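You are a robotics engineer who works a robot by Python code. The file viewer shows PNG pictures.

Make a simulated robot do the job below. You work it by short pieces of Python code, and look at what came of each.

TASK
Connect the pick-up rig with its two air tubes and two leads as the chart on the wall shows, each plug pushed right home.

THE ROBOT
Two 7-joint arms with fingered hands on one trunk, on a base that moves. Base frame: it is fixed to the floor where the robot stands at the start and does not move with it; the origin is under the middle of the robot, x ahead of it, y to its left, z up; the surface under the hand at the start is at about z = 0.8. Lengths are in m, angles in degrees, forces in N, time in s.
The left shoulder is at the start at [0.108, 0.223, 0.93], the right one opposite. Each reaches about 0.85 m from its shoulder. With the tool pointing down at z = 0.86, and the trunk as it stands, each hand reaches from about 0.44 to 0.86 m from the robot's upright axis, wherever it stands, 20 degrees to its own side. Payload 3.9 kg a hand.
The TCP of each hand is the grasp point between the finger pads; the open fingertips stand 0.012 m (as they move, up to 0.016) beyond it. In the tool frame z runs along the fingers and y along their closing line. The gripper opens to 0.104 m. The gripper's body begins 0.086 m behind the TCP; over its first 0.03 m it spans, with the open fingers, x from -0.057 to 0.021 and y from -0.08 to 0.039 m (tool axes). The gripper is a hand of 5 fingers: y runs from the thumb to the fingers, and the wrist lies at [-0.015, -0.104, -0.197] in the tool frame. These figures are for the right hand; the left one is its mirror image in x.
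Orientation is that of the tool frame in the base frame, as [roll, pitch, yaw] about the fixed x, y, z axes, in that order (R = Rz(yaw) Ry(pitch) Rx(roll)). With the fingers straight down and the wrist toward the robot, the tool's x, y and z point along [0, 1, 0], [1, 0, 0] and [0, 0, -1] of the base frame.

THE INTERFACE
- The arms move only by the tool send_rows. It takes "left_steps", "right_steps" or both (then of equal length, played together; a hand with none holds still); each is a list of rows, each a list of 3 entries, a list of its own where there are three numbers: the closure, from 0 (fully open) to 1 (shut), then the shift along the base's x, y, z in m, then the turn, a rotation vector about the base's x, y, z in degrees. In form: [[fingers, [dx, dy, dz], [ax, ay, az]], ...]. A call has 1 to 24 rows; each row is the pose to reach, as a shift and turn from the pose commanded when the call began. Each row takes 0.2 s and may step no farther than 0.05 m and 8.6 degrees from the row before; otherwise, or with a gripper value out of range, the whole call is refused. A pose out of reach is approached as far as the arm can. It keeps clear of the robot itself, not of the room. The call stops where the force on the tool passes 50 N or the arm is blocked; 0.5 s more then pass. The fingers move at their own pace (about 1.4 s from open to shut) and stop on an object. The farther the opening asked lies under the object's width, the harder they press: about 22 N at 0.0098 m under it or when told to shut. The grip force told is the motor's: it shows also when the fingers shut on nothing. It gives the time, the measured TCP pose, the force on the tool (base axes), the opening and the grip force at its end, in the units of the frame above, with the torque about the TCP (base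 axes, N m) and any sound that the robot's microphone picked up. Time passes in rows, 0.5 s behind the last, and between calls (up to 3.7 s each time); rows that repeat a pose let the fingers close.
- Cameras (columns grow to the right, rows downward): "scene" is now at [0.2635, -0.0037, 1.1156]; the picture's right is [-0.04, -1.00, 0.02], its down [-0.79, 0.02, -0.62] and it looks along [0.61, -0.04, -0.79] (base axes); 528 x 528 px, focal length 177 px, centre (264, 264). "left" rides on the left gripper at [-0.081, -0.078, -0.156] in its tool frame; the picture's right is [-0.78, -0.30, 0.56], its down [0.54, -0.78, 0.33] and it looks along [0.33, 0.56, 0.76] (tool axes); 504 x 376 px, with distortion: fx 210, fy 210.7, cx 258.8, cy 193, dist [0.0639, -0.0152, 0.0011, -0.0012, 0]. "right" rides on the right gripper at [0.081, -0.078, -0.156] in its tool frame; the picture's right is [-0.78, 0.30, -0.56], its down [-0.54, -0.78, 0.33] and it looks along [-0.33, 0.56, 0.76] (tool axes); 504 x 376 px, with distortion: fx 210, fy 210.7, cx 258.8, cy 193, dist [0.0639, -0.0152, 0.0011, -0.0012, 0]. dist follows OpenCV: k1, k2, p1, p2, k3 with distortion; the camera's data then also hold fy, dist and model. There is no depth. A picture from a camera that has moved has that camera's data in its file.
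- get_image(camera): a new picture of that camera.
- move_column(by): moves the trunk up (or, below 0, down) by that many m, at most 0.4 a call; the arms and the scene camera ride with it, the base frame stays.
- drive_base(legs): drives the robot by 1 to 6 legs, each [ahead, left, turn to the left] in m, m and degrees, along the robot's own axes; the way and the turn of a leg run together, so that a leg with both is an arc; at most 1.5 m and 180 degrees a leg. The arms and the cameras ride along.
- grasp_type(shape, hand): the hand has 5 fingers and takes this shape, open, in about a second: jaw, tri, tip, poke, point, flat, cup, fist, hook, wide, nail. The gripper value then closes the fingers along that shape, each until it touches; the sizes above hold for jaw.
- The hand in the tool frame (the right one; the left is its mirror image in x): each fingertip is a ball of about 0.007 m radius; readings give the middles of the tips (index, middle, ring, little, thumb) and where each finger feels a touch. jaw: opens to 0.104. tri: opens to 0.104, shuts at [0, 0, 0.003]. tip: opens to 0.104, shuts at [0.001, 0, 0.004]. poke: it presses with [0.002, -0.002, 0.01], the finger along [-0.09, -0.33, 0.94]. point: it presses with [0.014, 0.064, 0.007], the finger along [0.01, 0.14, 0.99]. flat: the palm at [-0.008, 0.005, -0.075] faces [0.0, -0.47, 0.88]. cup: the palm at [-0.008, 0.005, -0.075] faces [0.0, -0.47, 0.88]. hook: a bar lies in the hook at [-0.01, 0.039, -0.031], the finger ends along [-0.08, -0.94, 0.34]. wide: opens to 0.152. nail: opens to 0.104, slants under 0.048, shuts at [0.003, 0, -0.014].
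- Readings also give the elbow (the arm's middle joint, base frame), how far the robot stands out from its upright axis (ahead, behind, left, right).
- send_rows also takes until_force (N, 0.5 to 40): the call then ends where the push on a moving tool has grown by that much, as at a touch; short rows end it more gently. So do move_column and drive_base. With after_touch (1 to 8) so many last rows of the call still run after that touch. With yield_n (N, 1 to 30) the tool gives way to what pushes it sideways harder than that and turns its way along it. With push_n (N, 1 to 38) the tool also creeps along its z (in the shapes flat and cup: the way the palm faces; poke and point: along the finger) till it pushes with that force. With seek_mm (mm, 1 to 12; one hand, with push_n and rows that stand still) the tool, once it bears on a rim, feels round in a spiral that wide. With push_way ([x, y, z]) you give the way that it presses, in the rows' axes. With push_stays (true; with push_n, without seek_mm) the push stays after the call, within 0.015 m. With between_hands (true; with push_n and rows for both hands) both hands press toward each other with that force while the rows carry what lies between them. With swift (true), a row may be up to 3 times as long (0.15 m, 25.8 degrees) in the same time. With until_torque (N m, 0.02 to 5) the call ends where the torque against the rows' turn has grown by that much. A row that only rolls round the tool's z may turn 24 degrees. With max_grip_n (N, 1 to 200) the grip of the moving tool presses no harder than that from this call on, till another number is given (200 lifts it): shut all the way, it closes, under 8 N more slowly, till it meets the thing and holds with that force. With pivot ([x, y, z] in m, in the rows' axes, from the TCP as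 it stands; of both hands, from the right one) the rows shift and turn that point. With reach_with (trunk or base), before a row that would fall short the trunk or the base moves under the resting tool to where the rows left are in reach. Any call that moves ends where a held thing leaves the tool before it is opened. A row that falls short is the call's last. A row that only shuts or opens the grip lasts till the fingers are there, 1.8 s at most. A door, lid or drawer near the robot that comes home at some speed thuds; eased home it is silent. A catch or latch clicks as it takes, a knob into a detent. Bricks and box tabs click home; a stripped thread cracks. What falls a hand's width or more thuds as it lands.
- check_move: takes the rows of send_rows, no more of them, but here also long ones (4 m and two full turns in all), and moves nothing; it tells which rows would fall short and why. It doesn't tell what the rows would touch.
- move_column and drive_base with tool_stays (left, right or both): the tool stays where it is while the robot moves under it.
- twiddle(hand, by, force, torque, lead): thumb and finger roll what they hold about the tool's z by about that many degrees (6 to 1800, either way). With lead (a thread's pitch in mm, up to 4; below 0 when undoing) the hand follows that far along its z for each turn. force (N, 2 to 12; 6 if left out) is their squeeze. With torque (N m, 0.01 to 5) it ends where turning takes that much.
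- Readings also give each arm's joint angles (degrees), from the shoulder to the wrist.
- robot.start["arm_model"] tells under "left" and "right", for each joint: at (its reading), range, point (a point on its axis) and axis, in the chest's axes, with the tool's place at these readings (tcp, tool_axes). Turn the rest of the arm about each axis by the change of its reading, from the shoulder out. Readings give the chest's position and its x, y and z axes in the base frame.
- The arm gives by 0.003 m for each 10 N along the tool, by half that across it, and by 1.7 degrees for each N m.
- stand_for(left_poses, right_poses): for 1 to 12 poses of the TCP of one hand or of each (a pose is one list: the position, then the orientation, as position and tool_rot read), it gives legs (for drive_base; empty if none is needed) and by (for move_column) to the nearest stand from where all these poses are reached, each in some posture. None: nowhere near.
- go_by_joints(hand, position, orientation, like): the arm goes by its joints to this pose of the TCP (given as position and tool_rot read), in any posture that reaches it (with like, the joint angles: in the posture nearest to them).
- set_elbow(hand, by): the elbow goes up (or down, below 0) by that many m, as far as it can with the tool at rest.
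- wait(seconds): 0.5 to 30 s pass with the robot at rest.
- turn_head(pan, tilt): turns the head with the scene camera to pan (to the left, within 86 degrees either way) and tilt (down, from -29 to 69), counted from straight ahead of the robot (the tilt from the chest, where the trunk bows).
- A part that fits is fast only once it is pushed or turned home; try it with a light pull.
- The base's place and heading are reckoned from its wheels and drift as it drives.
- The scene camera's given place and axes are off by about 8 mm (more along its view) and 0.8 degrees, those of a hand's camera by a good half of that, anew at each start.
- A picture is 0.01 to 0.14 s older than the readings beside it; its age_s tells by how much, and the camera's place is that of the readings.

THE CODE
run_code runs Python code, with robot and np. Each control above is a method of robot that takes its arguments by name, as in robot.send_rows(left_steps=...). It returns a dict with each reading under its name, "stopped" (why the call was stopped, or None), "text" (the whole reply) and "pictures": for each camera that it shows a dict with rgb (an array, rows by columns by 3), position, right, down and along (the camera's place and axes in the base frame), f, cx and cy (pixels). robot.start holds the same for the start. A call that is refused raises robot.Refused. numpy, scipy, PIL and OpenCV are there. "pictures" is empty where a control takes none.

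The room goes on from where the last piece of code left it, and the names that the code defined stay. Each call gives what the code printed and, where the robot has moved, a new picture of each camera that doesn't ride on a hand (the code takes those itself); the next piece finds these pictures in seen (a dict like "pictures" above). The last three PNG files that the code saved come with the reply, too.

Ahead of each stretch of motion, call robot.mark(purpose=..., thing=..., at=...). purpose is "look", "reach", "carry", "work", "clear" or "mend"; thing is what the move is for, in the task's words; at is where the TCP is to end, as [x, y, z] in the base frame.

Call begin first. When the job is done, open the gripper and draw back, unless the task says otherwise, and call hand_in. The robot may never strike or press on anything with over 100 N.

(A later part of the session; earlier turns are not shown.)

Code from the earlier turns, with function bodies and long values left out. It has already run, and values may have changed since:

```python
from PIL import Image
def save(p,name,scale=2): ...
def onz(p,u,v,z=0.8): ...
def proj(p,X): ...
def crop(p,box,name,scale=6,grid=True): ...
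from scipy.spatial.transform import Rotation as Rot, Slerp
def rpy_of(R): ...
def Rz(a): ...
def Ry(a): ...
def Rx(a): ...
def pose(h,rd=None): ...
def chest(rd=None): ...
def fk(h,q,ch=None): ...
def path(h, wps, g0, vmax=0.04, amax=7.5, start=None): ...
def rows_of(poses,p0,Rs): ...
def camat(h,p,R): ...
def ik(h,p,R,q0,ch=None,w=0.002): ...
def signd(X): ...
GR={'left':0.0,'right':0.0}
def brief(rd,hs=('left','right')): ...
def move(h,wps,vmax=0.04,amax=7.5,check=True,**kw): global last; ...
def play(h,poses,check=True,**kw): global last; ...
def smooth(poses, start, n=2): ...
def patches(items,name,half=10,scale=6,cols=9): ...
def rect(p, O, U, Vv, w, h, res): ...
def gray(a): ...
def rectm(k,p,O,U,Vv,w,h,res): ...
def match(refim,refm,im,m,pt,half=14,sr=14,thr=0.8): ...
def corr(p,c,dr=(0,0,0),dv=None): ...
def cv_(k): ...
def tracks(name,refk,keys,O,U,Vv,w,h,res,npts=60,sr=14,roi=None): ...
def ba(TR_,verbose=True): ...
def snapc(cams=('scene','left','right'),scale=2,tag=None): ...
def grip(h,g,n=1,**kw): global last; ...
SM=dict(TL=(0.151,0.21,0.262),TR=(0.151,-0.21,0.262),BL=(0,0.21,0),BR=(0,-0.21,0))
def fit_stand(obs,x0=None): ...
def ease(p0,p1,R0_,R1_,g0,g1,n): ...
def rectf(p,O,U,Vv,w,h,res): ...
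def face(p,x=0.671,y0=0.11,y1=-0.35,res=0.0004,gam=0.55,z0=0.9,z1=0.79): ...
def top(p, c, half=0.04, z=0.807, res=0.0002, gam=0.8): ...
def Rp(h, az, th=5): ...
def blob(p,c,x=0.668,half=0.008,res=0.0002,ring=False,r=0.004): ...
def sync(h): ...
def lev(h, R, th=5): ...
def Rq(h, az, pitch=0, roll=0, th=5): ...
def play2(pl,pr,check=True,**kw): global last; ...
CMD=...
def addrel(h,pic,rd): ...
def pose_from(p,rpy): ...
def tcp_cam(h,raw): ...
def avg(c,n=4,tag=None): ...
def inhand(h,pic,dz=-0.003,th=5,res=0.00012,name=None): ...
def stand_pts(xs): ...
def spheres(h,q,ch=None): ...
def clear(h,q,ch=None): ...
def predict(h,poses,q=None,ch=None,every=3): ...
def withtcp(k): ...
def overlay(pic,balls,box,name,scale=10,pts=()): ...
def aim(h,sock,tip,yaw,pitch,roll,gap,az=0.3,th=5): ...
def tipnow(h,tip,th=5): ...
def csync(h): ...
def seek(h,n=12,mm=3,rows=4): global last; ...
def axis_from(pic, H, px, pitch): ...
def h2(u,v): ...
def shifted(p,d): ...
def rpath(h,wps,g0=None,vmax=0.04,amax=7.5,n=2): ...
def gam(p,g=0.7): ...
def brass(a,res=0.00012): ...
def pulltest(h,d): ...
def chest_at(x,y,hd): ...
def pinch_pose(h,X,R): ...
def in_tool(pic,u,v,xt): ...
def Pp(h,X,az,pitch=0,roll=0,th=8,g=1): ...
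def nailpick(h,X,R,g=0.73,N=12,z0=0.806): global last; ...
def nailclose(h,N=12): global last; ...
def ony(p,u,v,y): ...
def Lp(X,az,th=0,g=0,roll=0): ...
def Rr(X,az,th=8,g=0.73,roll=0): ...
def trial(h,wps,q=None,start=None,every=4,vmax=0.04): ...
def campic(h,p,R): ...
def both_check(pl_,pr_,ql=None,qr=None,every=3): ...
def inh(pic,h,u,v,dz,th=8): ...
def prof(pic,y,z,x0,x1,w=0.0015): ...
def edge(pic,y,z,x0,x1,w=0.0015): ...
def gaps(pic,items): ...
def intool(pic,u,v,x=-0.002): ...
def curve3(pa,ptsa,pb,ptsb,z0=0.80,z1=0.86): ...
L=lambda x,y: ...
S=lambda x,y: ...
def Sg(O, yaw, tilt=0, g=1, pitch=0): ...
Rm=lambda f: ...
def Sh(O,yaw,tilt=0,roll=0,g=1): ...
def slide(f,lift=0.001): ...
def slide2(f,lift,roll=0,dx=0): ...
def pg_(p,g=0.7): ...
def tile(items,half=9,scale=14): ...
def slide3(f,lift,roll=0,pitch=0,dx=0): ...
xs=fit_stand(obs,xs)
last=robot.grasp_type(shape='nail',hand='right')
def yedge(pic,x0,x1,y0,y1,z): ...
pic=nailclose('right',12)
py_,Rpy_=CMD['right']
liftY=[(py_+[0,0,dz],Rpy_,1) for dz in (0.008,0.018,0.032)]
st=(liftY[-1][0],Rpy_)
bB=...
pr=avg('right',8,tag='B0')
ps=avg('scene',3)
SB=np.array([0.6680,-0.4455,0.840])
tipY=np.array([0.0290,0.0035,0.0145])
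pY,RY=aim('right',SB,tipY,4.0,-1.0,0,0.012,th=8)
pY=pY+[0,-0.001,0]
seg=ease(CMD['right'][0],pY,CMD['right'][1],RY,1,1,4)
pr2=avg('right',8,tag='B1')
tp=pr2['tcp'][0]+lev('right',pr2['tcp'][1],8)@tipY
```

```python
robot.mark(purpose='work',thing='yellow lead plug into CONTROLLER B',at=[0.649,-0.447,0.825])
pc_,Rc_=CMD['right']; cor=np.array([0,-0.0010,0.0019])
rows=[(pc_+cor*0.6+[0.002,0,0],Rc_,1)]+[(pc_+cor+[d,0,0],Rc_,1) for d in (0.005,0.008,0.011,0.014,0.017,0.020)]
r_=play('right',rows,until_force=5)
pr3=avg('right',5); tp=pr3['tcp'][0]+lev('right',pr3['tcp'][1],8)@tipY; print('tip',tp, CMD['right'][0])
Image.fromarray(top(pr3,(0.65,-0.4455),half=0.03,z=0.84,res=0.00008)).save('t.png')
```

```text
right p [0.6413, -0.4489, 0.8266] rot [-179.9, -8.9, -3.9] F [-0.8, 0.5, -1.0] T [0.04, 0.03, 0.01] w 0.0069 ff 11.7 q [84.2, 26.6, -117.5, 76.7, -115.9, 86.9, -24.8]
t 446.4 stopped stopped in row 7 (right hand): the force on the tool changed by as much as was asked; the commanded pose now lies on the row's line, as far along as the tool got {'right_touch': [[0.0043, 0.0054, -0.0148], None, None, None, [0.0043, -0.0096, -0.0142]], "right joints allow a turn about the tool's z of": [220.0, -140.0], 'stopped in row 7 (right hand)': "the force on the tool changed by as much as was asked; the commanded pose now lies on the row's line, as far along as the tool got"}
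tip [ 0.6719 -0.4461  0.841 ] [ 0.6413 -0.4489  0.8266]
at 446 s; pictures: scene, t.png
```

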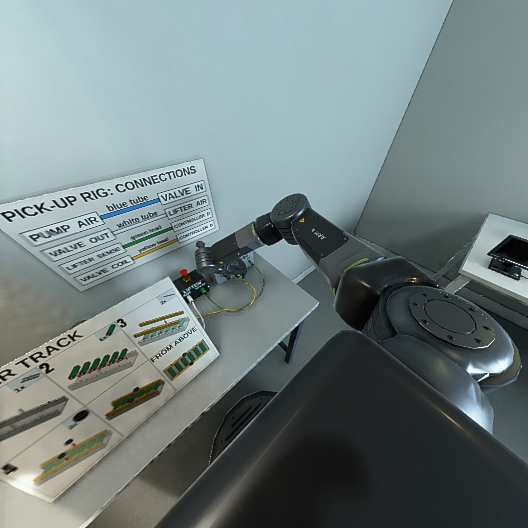

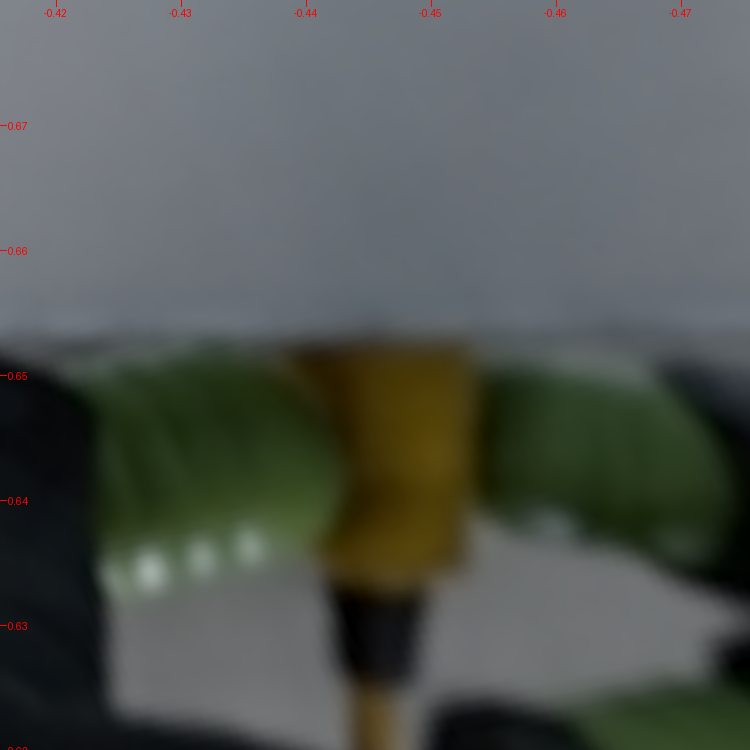

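```python
pc_,Rc_=CMD['right']
r_=play('right',[(pc_+[d,0.0018*d/0.019,0],Rz(-2*d/0.019)@Rc_,1) for d in (0.002,0.006,0.010,0.013,0.016,0.019)],check=False,until_force=25,max_grip_n=200)
pr3=avg('right',5); print(pr3['tcp'][0],CMD['right'][0]); print(last['right_fingertips'])
Image.fromarray(top(pr3,(0.65,-0.4455),half=0.03,z=0.84,res=0.00008)).save('t.png')
```

```text
right p [0.6516, -0.4475, 0.8258] rot [179.9, -8.7, -5.9] F [-18.5, -1.4, 1.5] T [0.01, -0.29, -0.1] w 0.007 ff 22.5 q [83.2, 24.1, -116.8, 71.0, -114.5, 87.0, -26.4]
t 448.1 stopped None {'right_touch': [[0.0037, 0.0055, -0.0139], None, None, None, [0.0, -0.0088, -0.0164]], "right joints allow a turn about the tool's z of": [70.0, -150.0], 'heard': 'snap'}
[ 0.652  -0.4478  0.825 ] [ 0.6603 -0.4471  0.8266]
[[0.0038, 0.0093, -0.0137], [-0.0087, -0.0022, -0.0594], [-0.0258, -0.0043, -0.0665], [-0.0375, -0.0066, -0.0708], [-0.0005, -0.0116, -0.0161]]
at 448 s; pictures: scene, t.png
```

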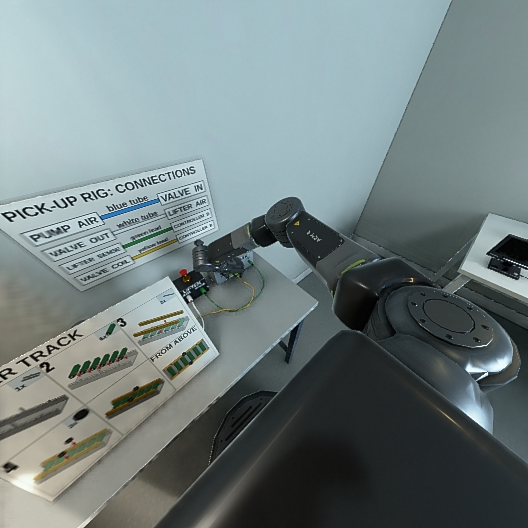

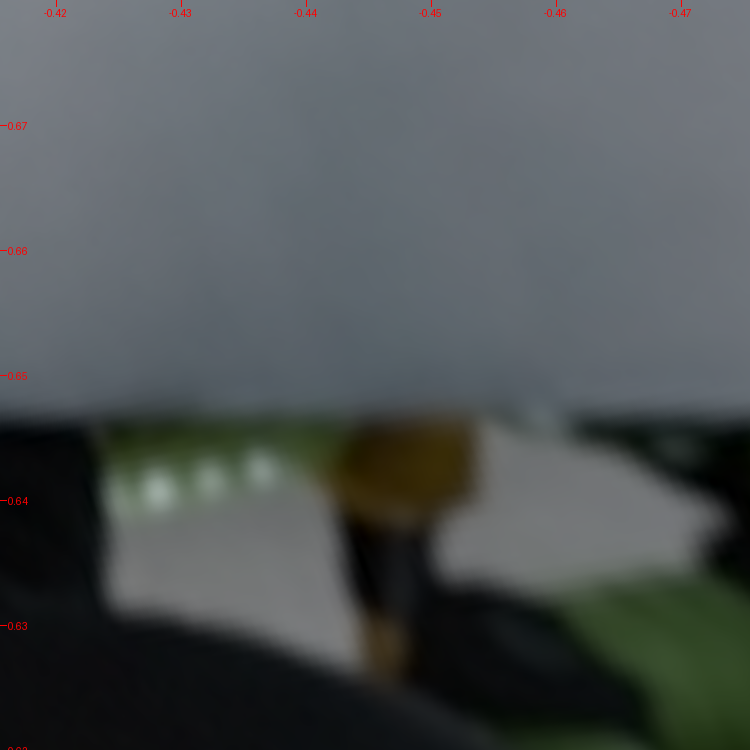

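```python
pc_,Rc_=CMD['right']; PB=(pc_.copy(),Rc_.copy())
d=0.0155
r_=play('right',[(pc_+[-d*0.35,-0.0005,0],Rc_,1),(pc_+[-d*0.7,-0.001,0],Rc_,1)]+[(pc_+[-d,-0.0015,0],Rc_,1)]*3,check=False)
pr3=avg('right',5); print(pr3['tcp'][0],CMD['right'][0])
Image.fromarray(top(pr3,(0.65,-0.4455),half=0.03,z=0.84,res=0.00008)).save('t.png')
```

```text
right p [0.65, -0.4466, 0.8253] rot [179.8, -9.0, -5.8] F [5.4, 2.2, -1.5] T [-0.01, 0.08, -0.02] w 0.0065 ff 22.1 q [83.7, 25.4, -116.9, 73.9, -115.1, 87.5, -24.7]
t 449.2 stopped None {'left_mean force': [0.04, -0.2, -0.3], 'right_mean force': [3.92, 0.81, -0.62], 'right_touch': [[0.0039, 0.0057, -0.0144], None, None, None, [0.0016, -0.0079, -0.0151]], "right joints allow a turn about the tool's z of": [210.0, -90.0]}
[ 0.6494 -0.4485  0.826 ] [ 0.6448 -0.4486  0.8266]
at 449 s; pictures: scene, t.png
```

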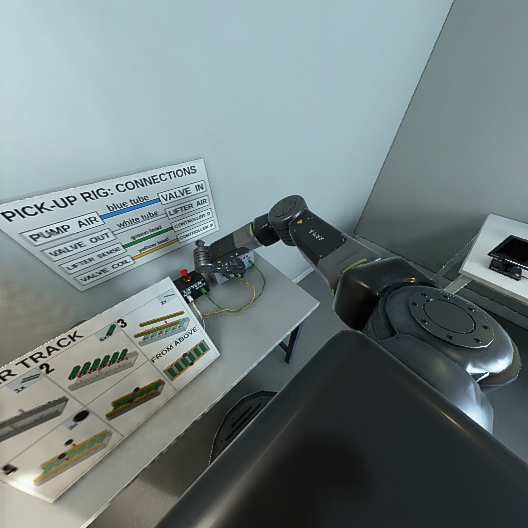

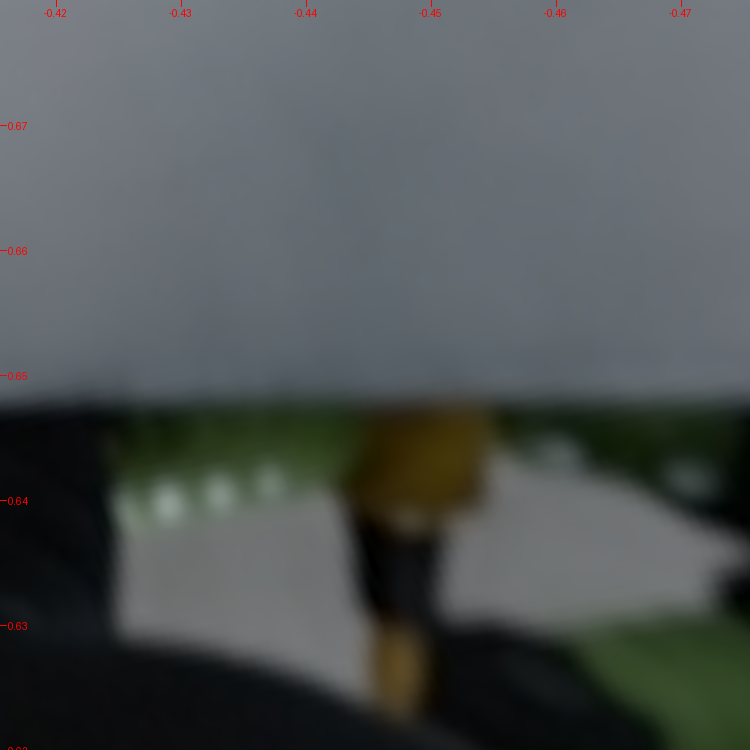

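```python
pc_,Rc_=CMD['right']; pu=pc_+[0.003,0.0004,0]; up=-Rc_[:,2]
rel=[(pu,Rc_,1),(pu,Rc_,0.76),(pu+0.012*up+[-0.002,0,0],Rc_,0.76),(pu+0.033*up+[-0.009,0,0],Rc_,0.74),
     (np.array([0.612,-0.448,0.884]),Rq('right',-3,0,0,8),0.70),(np.array([0.585,-0.448,0.897]),Rq('right',0,0,0,8),0.66)]
robot.mark(purpose='clear',thing='yellow lead plug',at=[0.585,-0.448,0.897])
r_=play('right',rel,check=False)
pr=avg('right',8,tag='B2'); ps=avg('scene',5); save(pr,'r.png',2); print(pr['position'])
gaps(pr,[('B',-0.4455),('D',-0.541)])
Image.fromarray(np.hstack([top(pr,(0.655,y),half=0.025,z=0.84,res=0.0001)[:495,:495] for y in (-0.4455,-0.541)])).save('t.png')
crop(ps,(150,225,330,360),'c.png',6)
```

```text
right p [0.5846, -0.4474, 0.8972] rot [179.8, -8.0, 0.0] F [0.8, -0.5, 0.9] T [-0.03, 0.04, -0.02] w 0.036 ff 0.0 q [93.1, 36.1, -116.8, 99.8, -114.9, 95.8, -20.7]
t 451.7 stopped None {"right joints allow a turn about the tool's z of": [220.0, -120.0]}
[ 0.6448 -0.3698  1.0563]
B ferrule end 633.4 body back 642.3 body front 670.4
D ferrule end 633.7 body back 642.4 body front 669.3
at 452 s; pictures: scene, r.png, t.png, c.png
```

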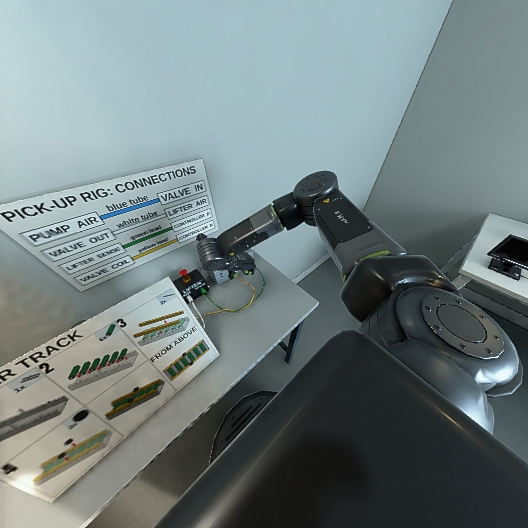

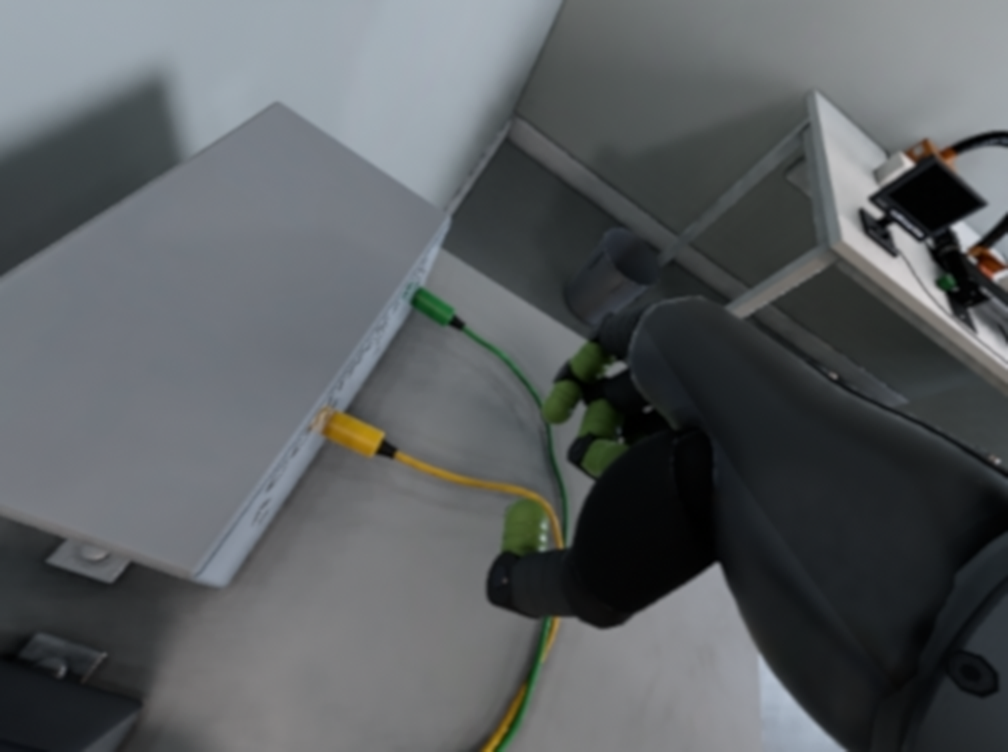

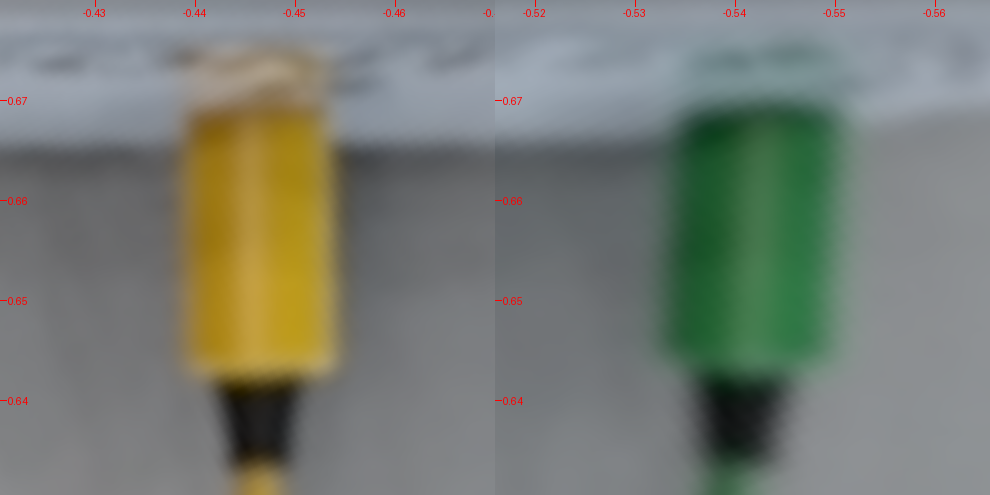

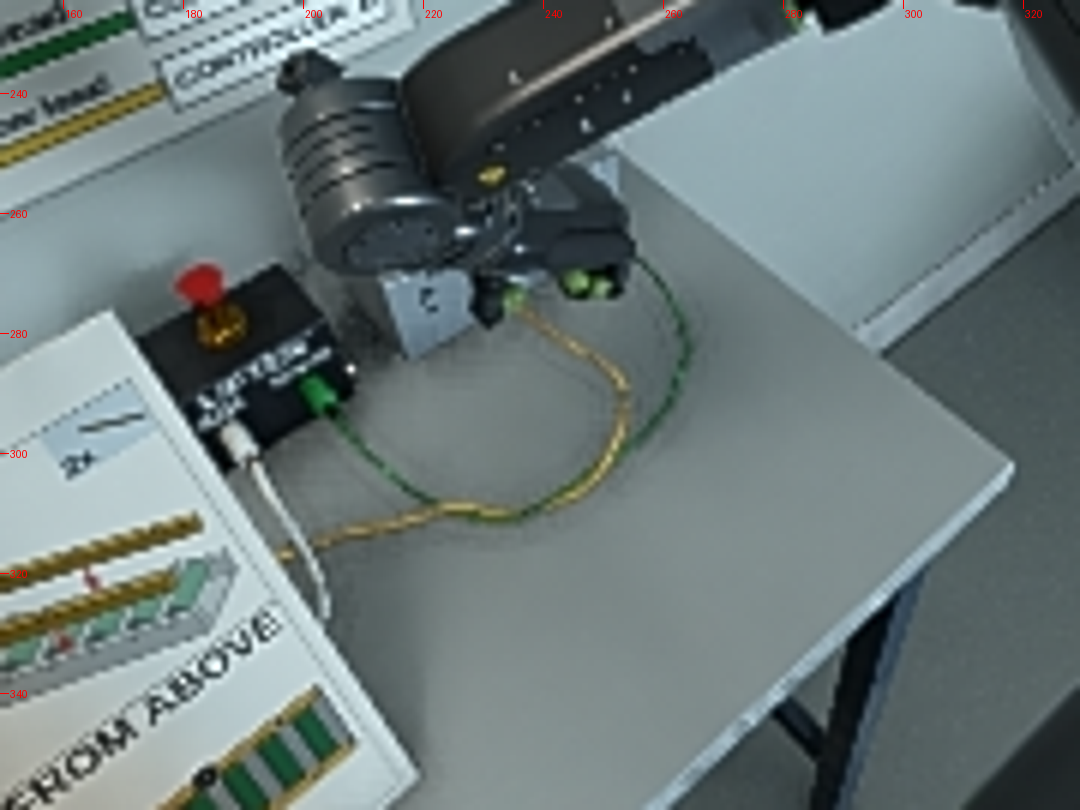

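```python
tg={'SENSE':(0.655,-0.302,0.84),'AIR':(0.655,-0.246,0.84),'OUT':(0.655,-0.159,0.84),'COIL':(0.655,-0.1095,0.84),'IN':(0.655,-0.06,0.84)}
pcur,Rcur=pr['tcp']
def campose(P_,R_):
    D_=R_@Rcur.T; c_=dict(pr)
    c_['position']=P_+D_@(np.array(pr['position'])-pcur)
    for k_ in('right','down','along'): c_[k_]=D_@np.array(pr[k_])
    return c_
res_=[]
for az_ in range(30,150,10):
  for pit_ in (-20,-10,0,10,20):
    for rol_ in (-30,-15,0,15):
      for P_ in ((0.58,-0.40,0.97),(0.55,-0.42,0.97),(0.60,-0.38,1.0)):
        R_=Rq('right',az_,pit_,rol_,8); c_=campose(np.array(P_),R_)
        X_=np.array(list(tg.values())); dep=(X_-c_['position'])@c_['along']
        if dep.min()<0.05: continue
        uv=np.array([proj(c_,x)[0] for x in X_])
        ok=(uv[:,0]>20).all() and (uv[:,0]<480).all() and (uv[:,1]>20).all() and (uv[:,1]<355).all() and not ((uv[:,0]>235)&(uv[:,1]>135)).any()
        if ok: res_.append((round(np.degrees(Rot.from_matrix(R_@Rcur.T).magnitude())),az_,pit_,rol_,P_,c_['position'].round(3),uv[[0,2,4]].round(0).tolist()))
res_.sort(key=lambda r:r[0])
for r in res_[:14]: print(r)
```

```text
(58, 50, 20, 15, (0.6, -0.38, 1.0), array([ 0.573, -0.362,  1.184]), [[201.0, 229.0], [103.0, 256.0], [24.0, 278.0]])
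(67, 60, 20, 15, (0.6, -0.38, 1.0), array([ 0.57 , -0.367,  1.184]), [[206.0, 220.0], [111.0, 229.0], [39.0, 237.0]])
(76, 70, 20, 15, (0.58, -0.4, 0.97), array([ 0.548, -0.392,  1.154]), [[198.0, 194.0], [102.0, 186.0], [31.0, 181.0]])
(76, 70, 20, 15, (0.55, -0.42, 0.97), array([ 0.518, -0.412,  1.154]), [[189.0, 175.0], [95.0, 167.0], [26.0, 161.0]])
(76, 70, 20, 15, (0.6, -0.38, 1.0), array([ 0.568, -0.372,  1.184]), [[212.0, 212.0], [123.0, 205.0], [58.0, 201.0]])
(82, 80, 20, 0, (0.58, -0.4, 0.97), array([ 0.505, -0.385,  1.141]), [[195.0, 210.0], [99.0, 193.0], [27.0, 181.0]])
(82, 80, 20, 0, (0.55, -0.42, 0.97), array([ 0.475, -0.405,  1.141]), [[188.0, 192.0], [96.0, 175.0], [27.0, 163.0]])
(82, 80, 20, 0, (0.6, -0.38, 1.0), array([ 0.525, -0.365,  1.171]), [[205.0, 231.0], [114.0, 216.0], [46.0, 205.0]])
(83, 80, 10, 15, (0.6, -0.38, 1.0), array([ 0.573, -0.346,  1.182]), [[204.0, 195.0], [110.0, 168.0], [35.0, 146.0]])
(86, 80, 20, 15, (0.58, -0.4, 0.97), array([ 0.547, -0.397,  1.154]), [[209.0, 185.0], [122.0, 163.0], [60.0, 148.0]])
(86, 80, 20, 15, (0.55, -0.42, 0.97), array([ 0.517, -0.417,  1.154]), [[203.0, 166.0], [118.0, 145.0], [59.0, 130.0]])
(86, 80, 20, 15, (0.6, -0.38, 1.0), array([ 0.567, -0.377,  1.184]), [[220.0, 205.0], [138.0, 185.0], [81.0, 171.0]])
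(90, 90, 10, 0, (0.58, -0.4, 0.97), array([ 0.504, -0.369,  1.138]), [[193.0, 192.0], [99.0, 151.0], [26.0, 120.0]])
(90, 90, 10, 0, (0.55, -0.42, 0.97), array([ 0.474, -0.389,  1.138]), [[190.0, 172.0], [100.0, 132.0], [30.0, 101.0]])
at 452 s; pictures: none, as the robot has not moved
```

```python
Pf=np.array([0.575,-0.405,0.975]); Rf=Rq('right',70,20,15,8)
fin=ease(CMD['right'][0],Pf,CMD['right'][1],Rf,GR['right'],0.0,12)
fin=[(np.r_[P_[:2],CMD['right'][0][2]+(Pf[2]-CMD['right'][0][2])*min(1,((i+1)/12)**0.6)],R_,g_) for i,(P_,R_,g_) in enumerate(fin)]
qq=predict('right',fin,every=2)
Rprev=CMD['right'][1]; mx=0
for P_,R_,g_ in fin: mx=max(mx,np.degrees(Rot.from_matrix(R_@Rprev.T).magnitude())); Rprev=R_
print(mx, clear('right',qq))
print(robot.check_move(right_steps=rows_of(fin,*CMD['right']))['text'])
```

```text
0 [ 0.585 -0.446  0.915] [  95.   38. -116.  102. -115.   95.  -23.] 0.0 0.0 elb [ 0.39 -0.58  1.23] {}
2 [ 0.583 -0.44   0.931] [  98.   43. -116.  109. -118.   90.  -31.] 0.0 0.0 elb [ 0.37 -0.61  1.24] {}
4 [ 0.581 -0.431  0.943] [ 100.   50. -116.  115. -123.   80.  -42.] 0.0 0.0 elb [ 0.34 -0.64  1.25] {}
6 [ 0.579 -0.422  0.953] [ 102.   58. -116.  117. -124.   66.  -59.] 0.0 0.0 elb [ 0.31 -0.66  1.25] {}
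8 [ 0.577 -0.413  0.963] [ 102.   63. -116.  116. -118.   52.  -77.] 0.0 0.0 elb [ 0.28 -0.68  1.24] {}
10 [ 0.575 -0.407  0.971] [ 102.   65. -116.  114. -109.   44.  -95.] 0.0 0.0 elb [ 0.27 -0.68  1.24] {}
11 [ 0.575 -0.405  0.975] [ 103.   66. -115.  113. -105.   43. -100.] 0.0 0.0 elb [ 0.27 -0.69  1.24] {}
8.667842959399527 {}
every row is in reach
right fingertips at the last pose, as now bent (base frame): [[0.601, -0.416, 0.981], [0.572, -0.435, 1.011], [0.565, -0.451, 1.011], [0.561, -0.464, 1.012], [0.552, -0.405, 0.994]]
at 452 s; pictures: scene
```

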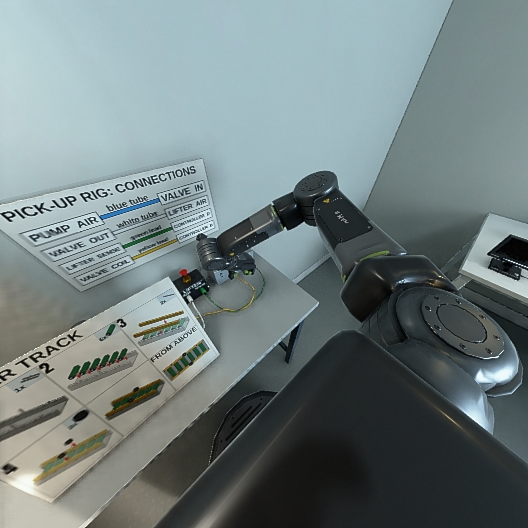

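```python
N_=13
fin=ease(CMD['right'][0],Pf,CMD['right'][1],Rf,GR['right'],0.0,N_)
fin=[(np.r_[P_[:2],CMD['right'][0][2]+(Pf[2]-CMD['right'][0][2])*min(1,((i+1)/N_)**0.6)],R_,max(0.0,g_)) for i,(P_,R_,g_) in enumerate(fin)]
finL=[(CMD['left'][0],CMD['left'][1],max(0.0,GR['left']*(1-(i+1)/N_))) for i in range(N_)]
robot.mark(purpose='clear',thing='the connected rig',at=list(map(float,Pf)))
r_=play2(finL,fin)
pr=avg('right',10,tag='F'); pl=avg('left',8); ps=avg('scene',6)
save(pr,'r.png',2); crop(pr,(5,130,245,260),'c.png',6); crop(pl,(140,70,240,160),'l.png',9)
```

```text
left p [0.4603, 0.3787, 0.9693] rot [-180.0, 8.0, 11.4] F [-0.7, 0.5, -0.4] T [0.01, 0.01, -0.04] w 0.0973 ff 0.1 q [74.8, 82.1, -82.4, 62.8, 127.6, -93.9, -95.7]
right p [0.5763, -0.4032, 0.9741] rot [-164.6, -27.8, 67.6] F [-0.3, 0.6, 0.3] T [0.0, -0.04, -0.05] w 0.0989 ff 0.1 q [100.9, 65.9, -114.1, 113.1, -107.1, 42.4, -98.6]
t 455.0 stopped None {"left joints allow a turn about the tool's z of": [80.0, -250.0], "right joints allow a turn about the tool's z of": [320.0, -20.0]}
at 467 s; pictures: scene, r.png, c.png, l.png
```

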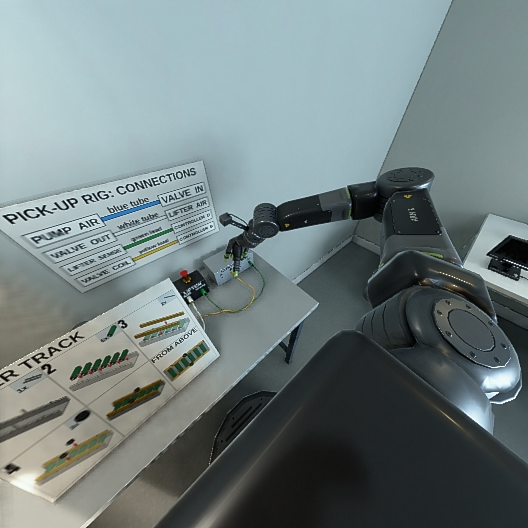

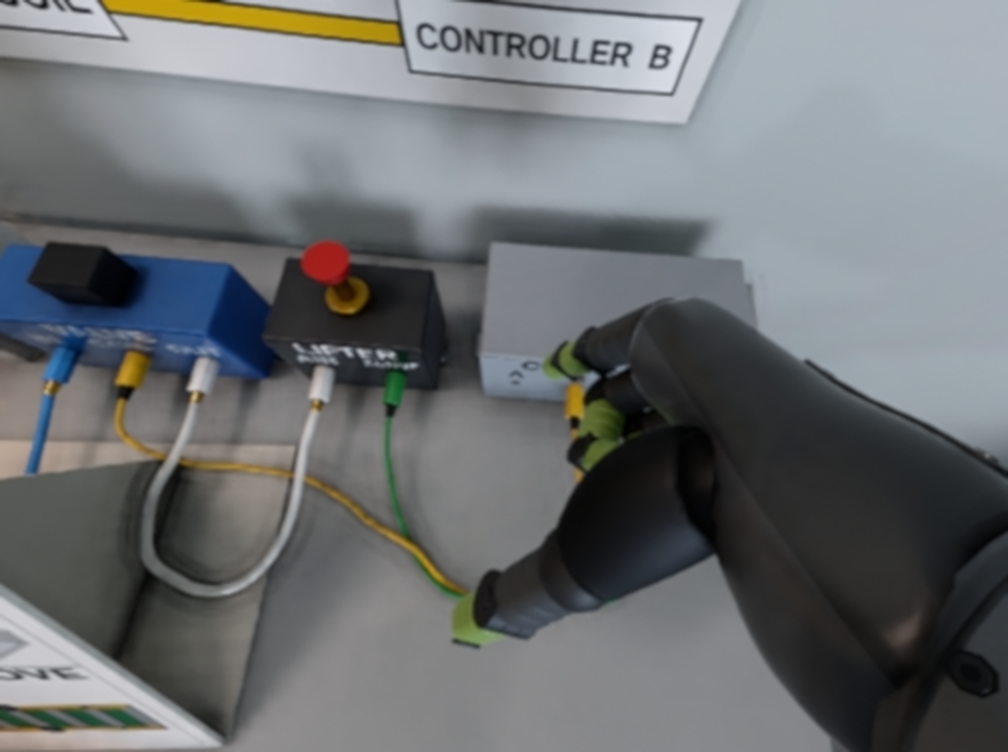

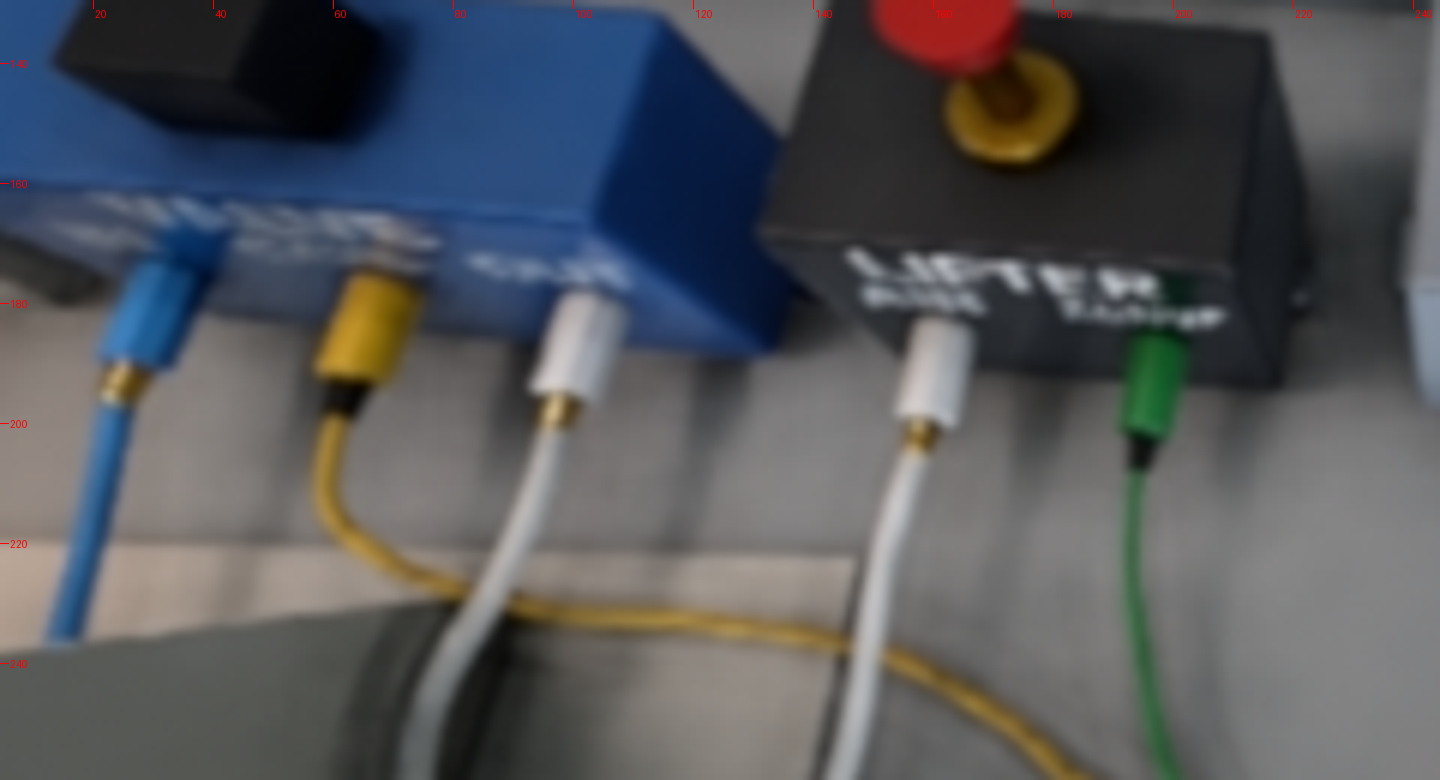

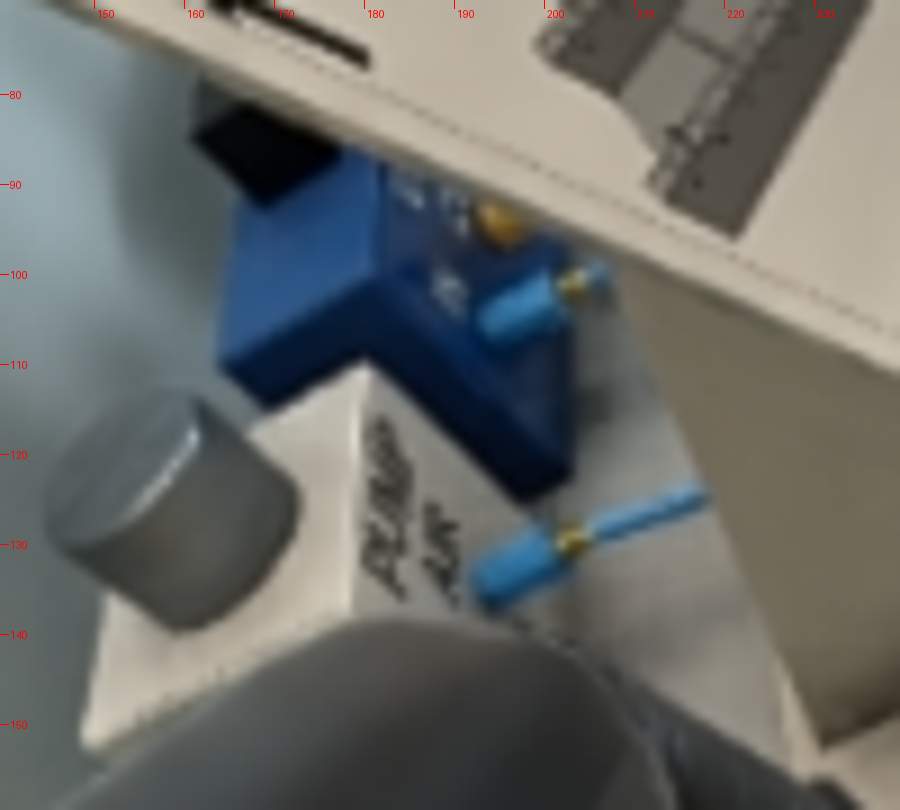

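```python
gaps(pr,[('IN',-0.060),('COIL',-0.1095),('OUT',-0.159),('AIR',-0.2462),('SENSE',-0.3018)])
Image.fromarray(np.hstack([top(pr,(0.655,y),half=0.022,z=0.84,res=0.00014)[:310,:310] for y in (-0.060,-0.1095,-0.159,-0.2462,-0.3018)])).save('t.png')
crop(ps,(0,150,230,300),'c.png',6)
crop(ps,(150,225,330,370),'c2.png',6)
Rs=Rot.from_rotvec(xs[3:]).as_matrix()
print([ (n,proj(ps,xs[:3]+Rs@SM[n])[0].round(1)) for n in ('TR','BR','BL')])
```

```text
IN ferrule end 630.0 body back 638.9 body front 662.6
COIL ferrule end 629.2 body back 638.4 body front 667.0
OUT ferrule end 629.8 body back 639.2 body front 668.0
AIR ferrule end 631.9 body back 639.6 body front 664.8
SENSE ferrule end 629.9 body back 639.2 body front 668.5
[('TR', array([168.3, 277. ])), ('BR', array([219.9, 354.6])), ('BL', array([ 53.3, 502.5]))]
at 467 s; pictures: t.png, c.png, c2.png
```

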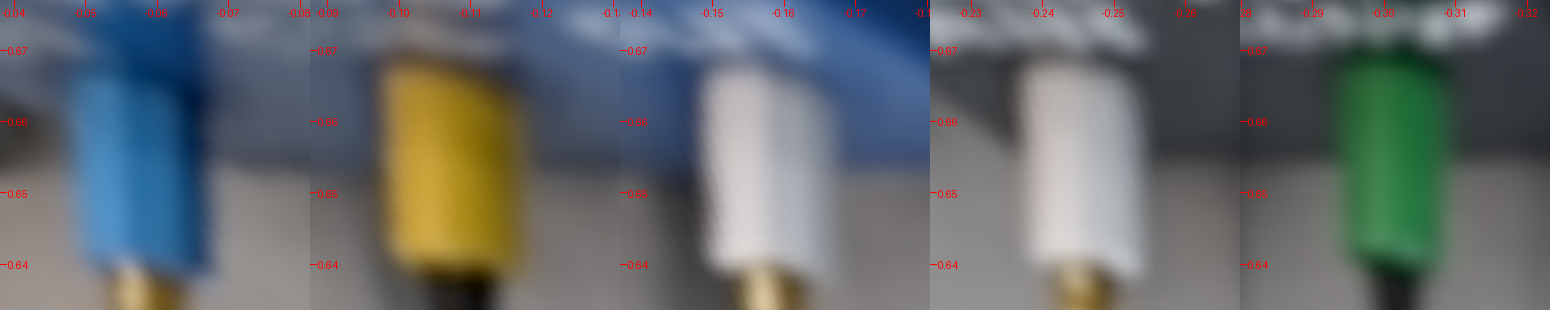

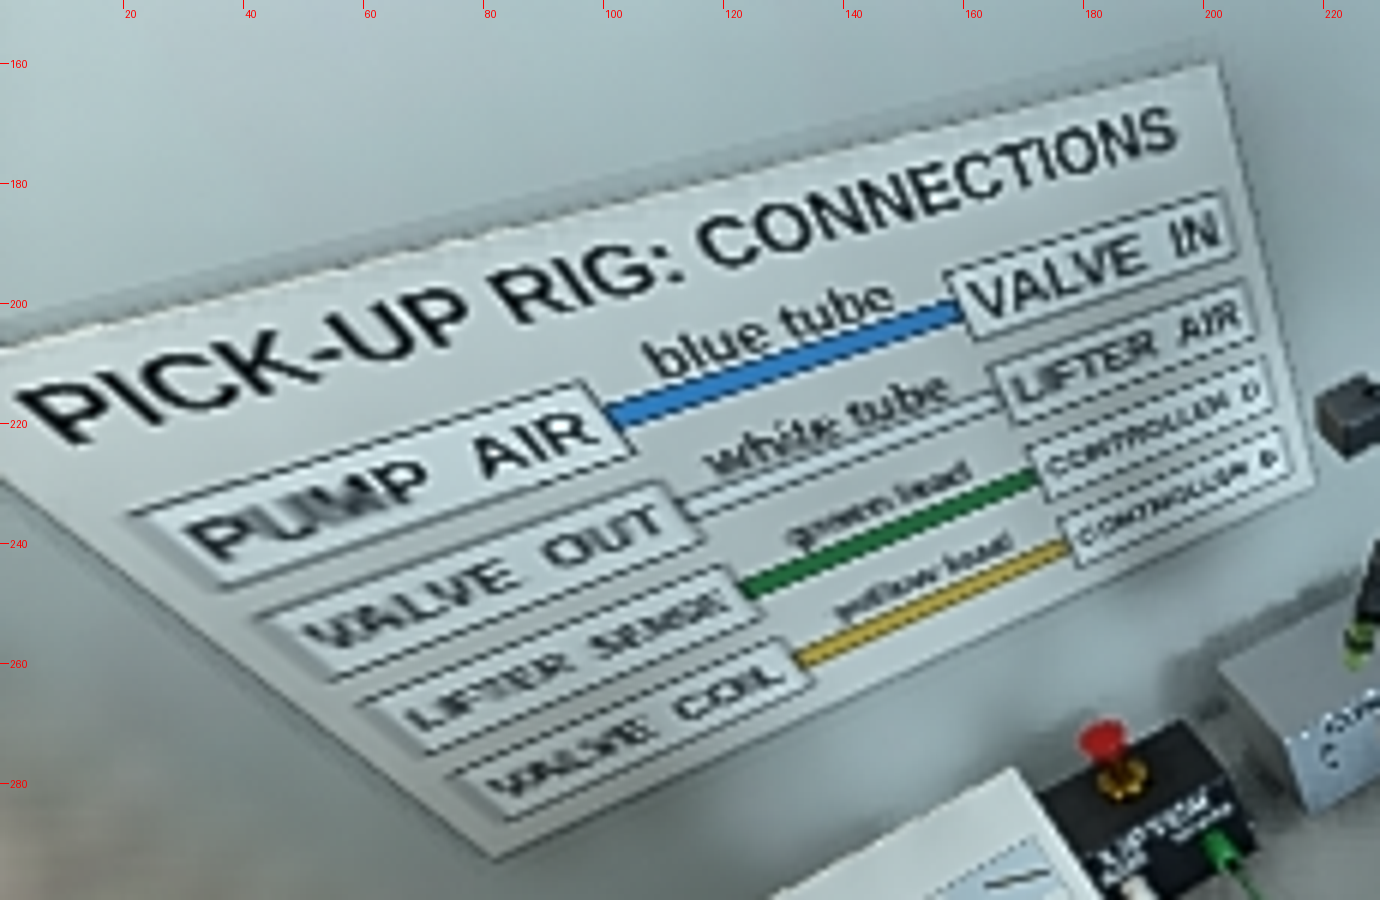

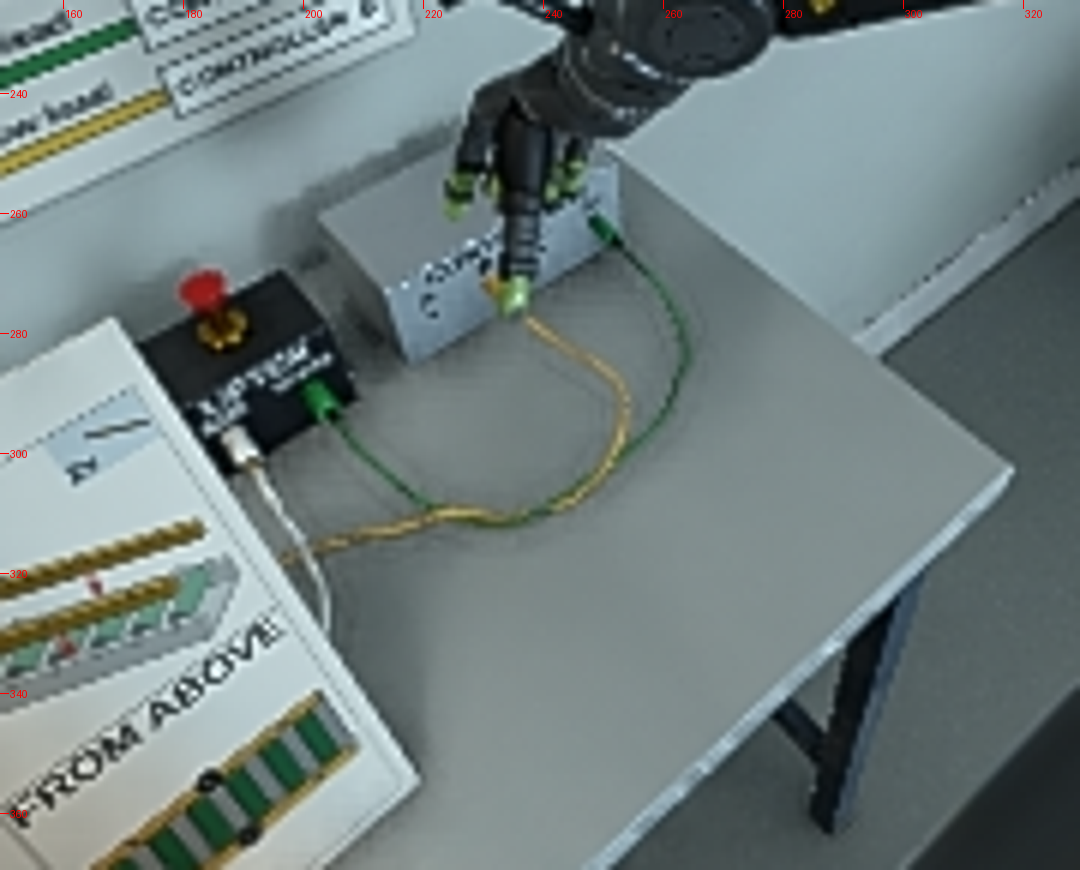

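```python
print(pr['position'])
gaps(pr,[('B',-0.4455)])
for nm,ys in (('valve',(-0.085,-0.135,-0.172)),('lifter',(-0.235,-0.275,-0.315)),('ctrl',(-0.38,-0.41,-0.425))):
    print(nm,'bottom',[edge(pr,y,0.8006,0.660,0.676) for y in ys],'top',[edge(pr,y,0.8855,0.660,0.676) for y in ys])
Image.fromarray(np.hstack([top(pr,(0.655,y),half=0.024,z=0.84,res=0.0001)[:475,:475] for y in (-0.1095,-0.3018,-0.4455)])).save('t.png')
```

```text
[ 0.5434 -0.3939  1.1583]
B ferrule end 631.5 body back 640.8 body front 670.0
valve bottom [np.float64(666.4), np.float64(666.5), np.float64(666.6)] top [np.float64(664.0), np.float64(664.5), np.float64(667.1)]
lifter bottom [np.float64(667.3), np.float64(667.8), np.float64(667.6)] top [np.float64(667.1), np.float64(665.7), np.float64(666.5)]
ctrl bottom [np.float64(668.7), np.float64(669.3), np.float64(668.8)] top [np.float64(670.5), np.float64(666.5), np.float64(660.8)]
at 467 s; pictures: t.png
```

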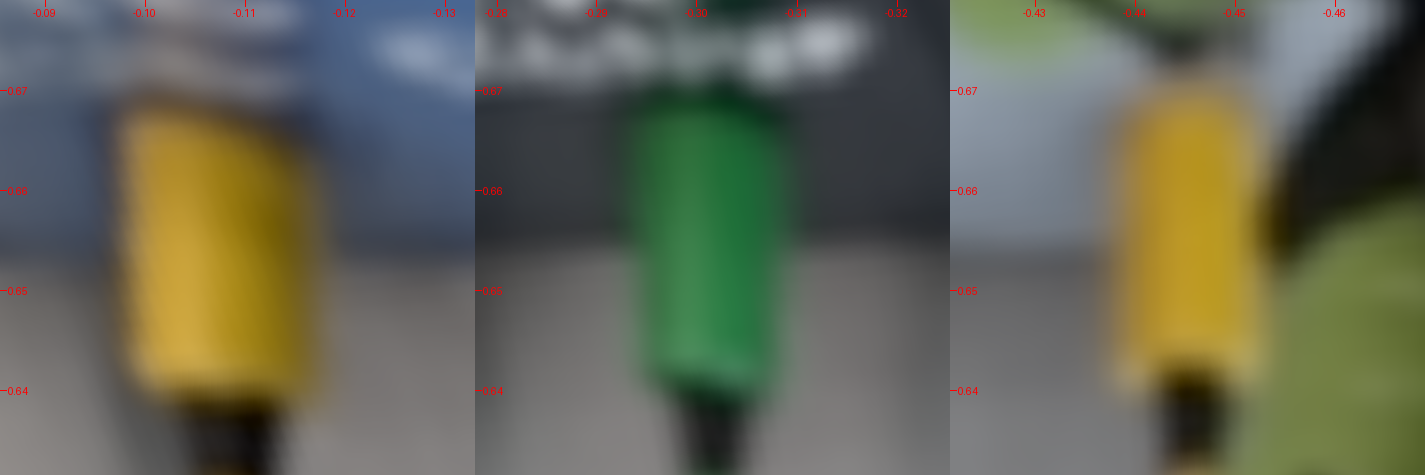

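Request:
hand_in()

```text
Handed in.
```

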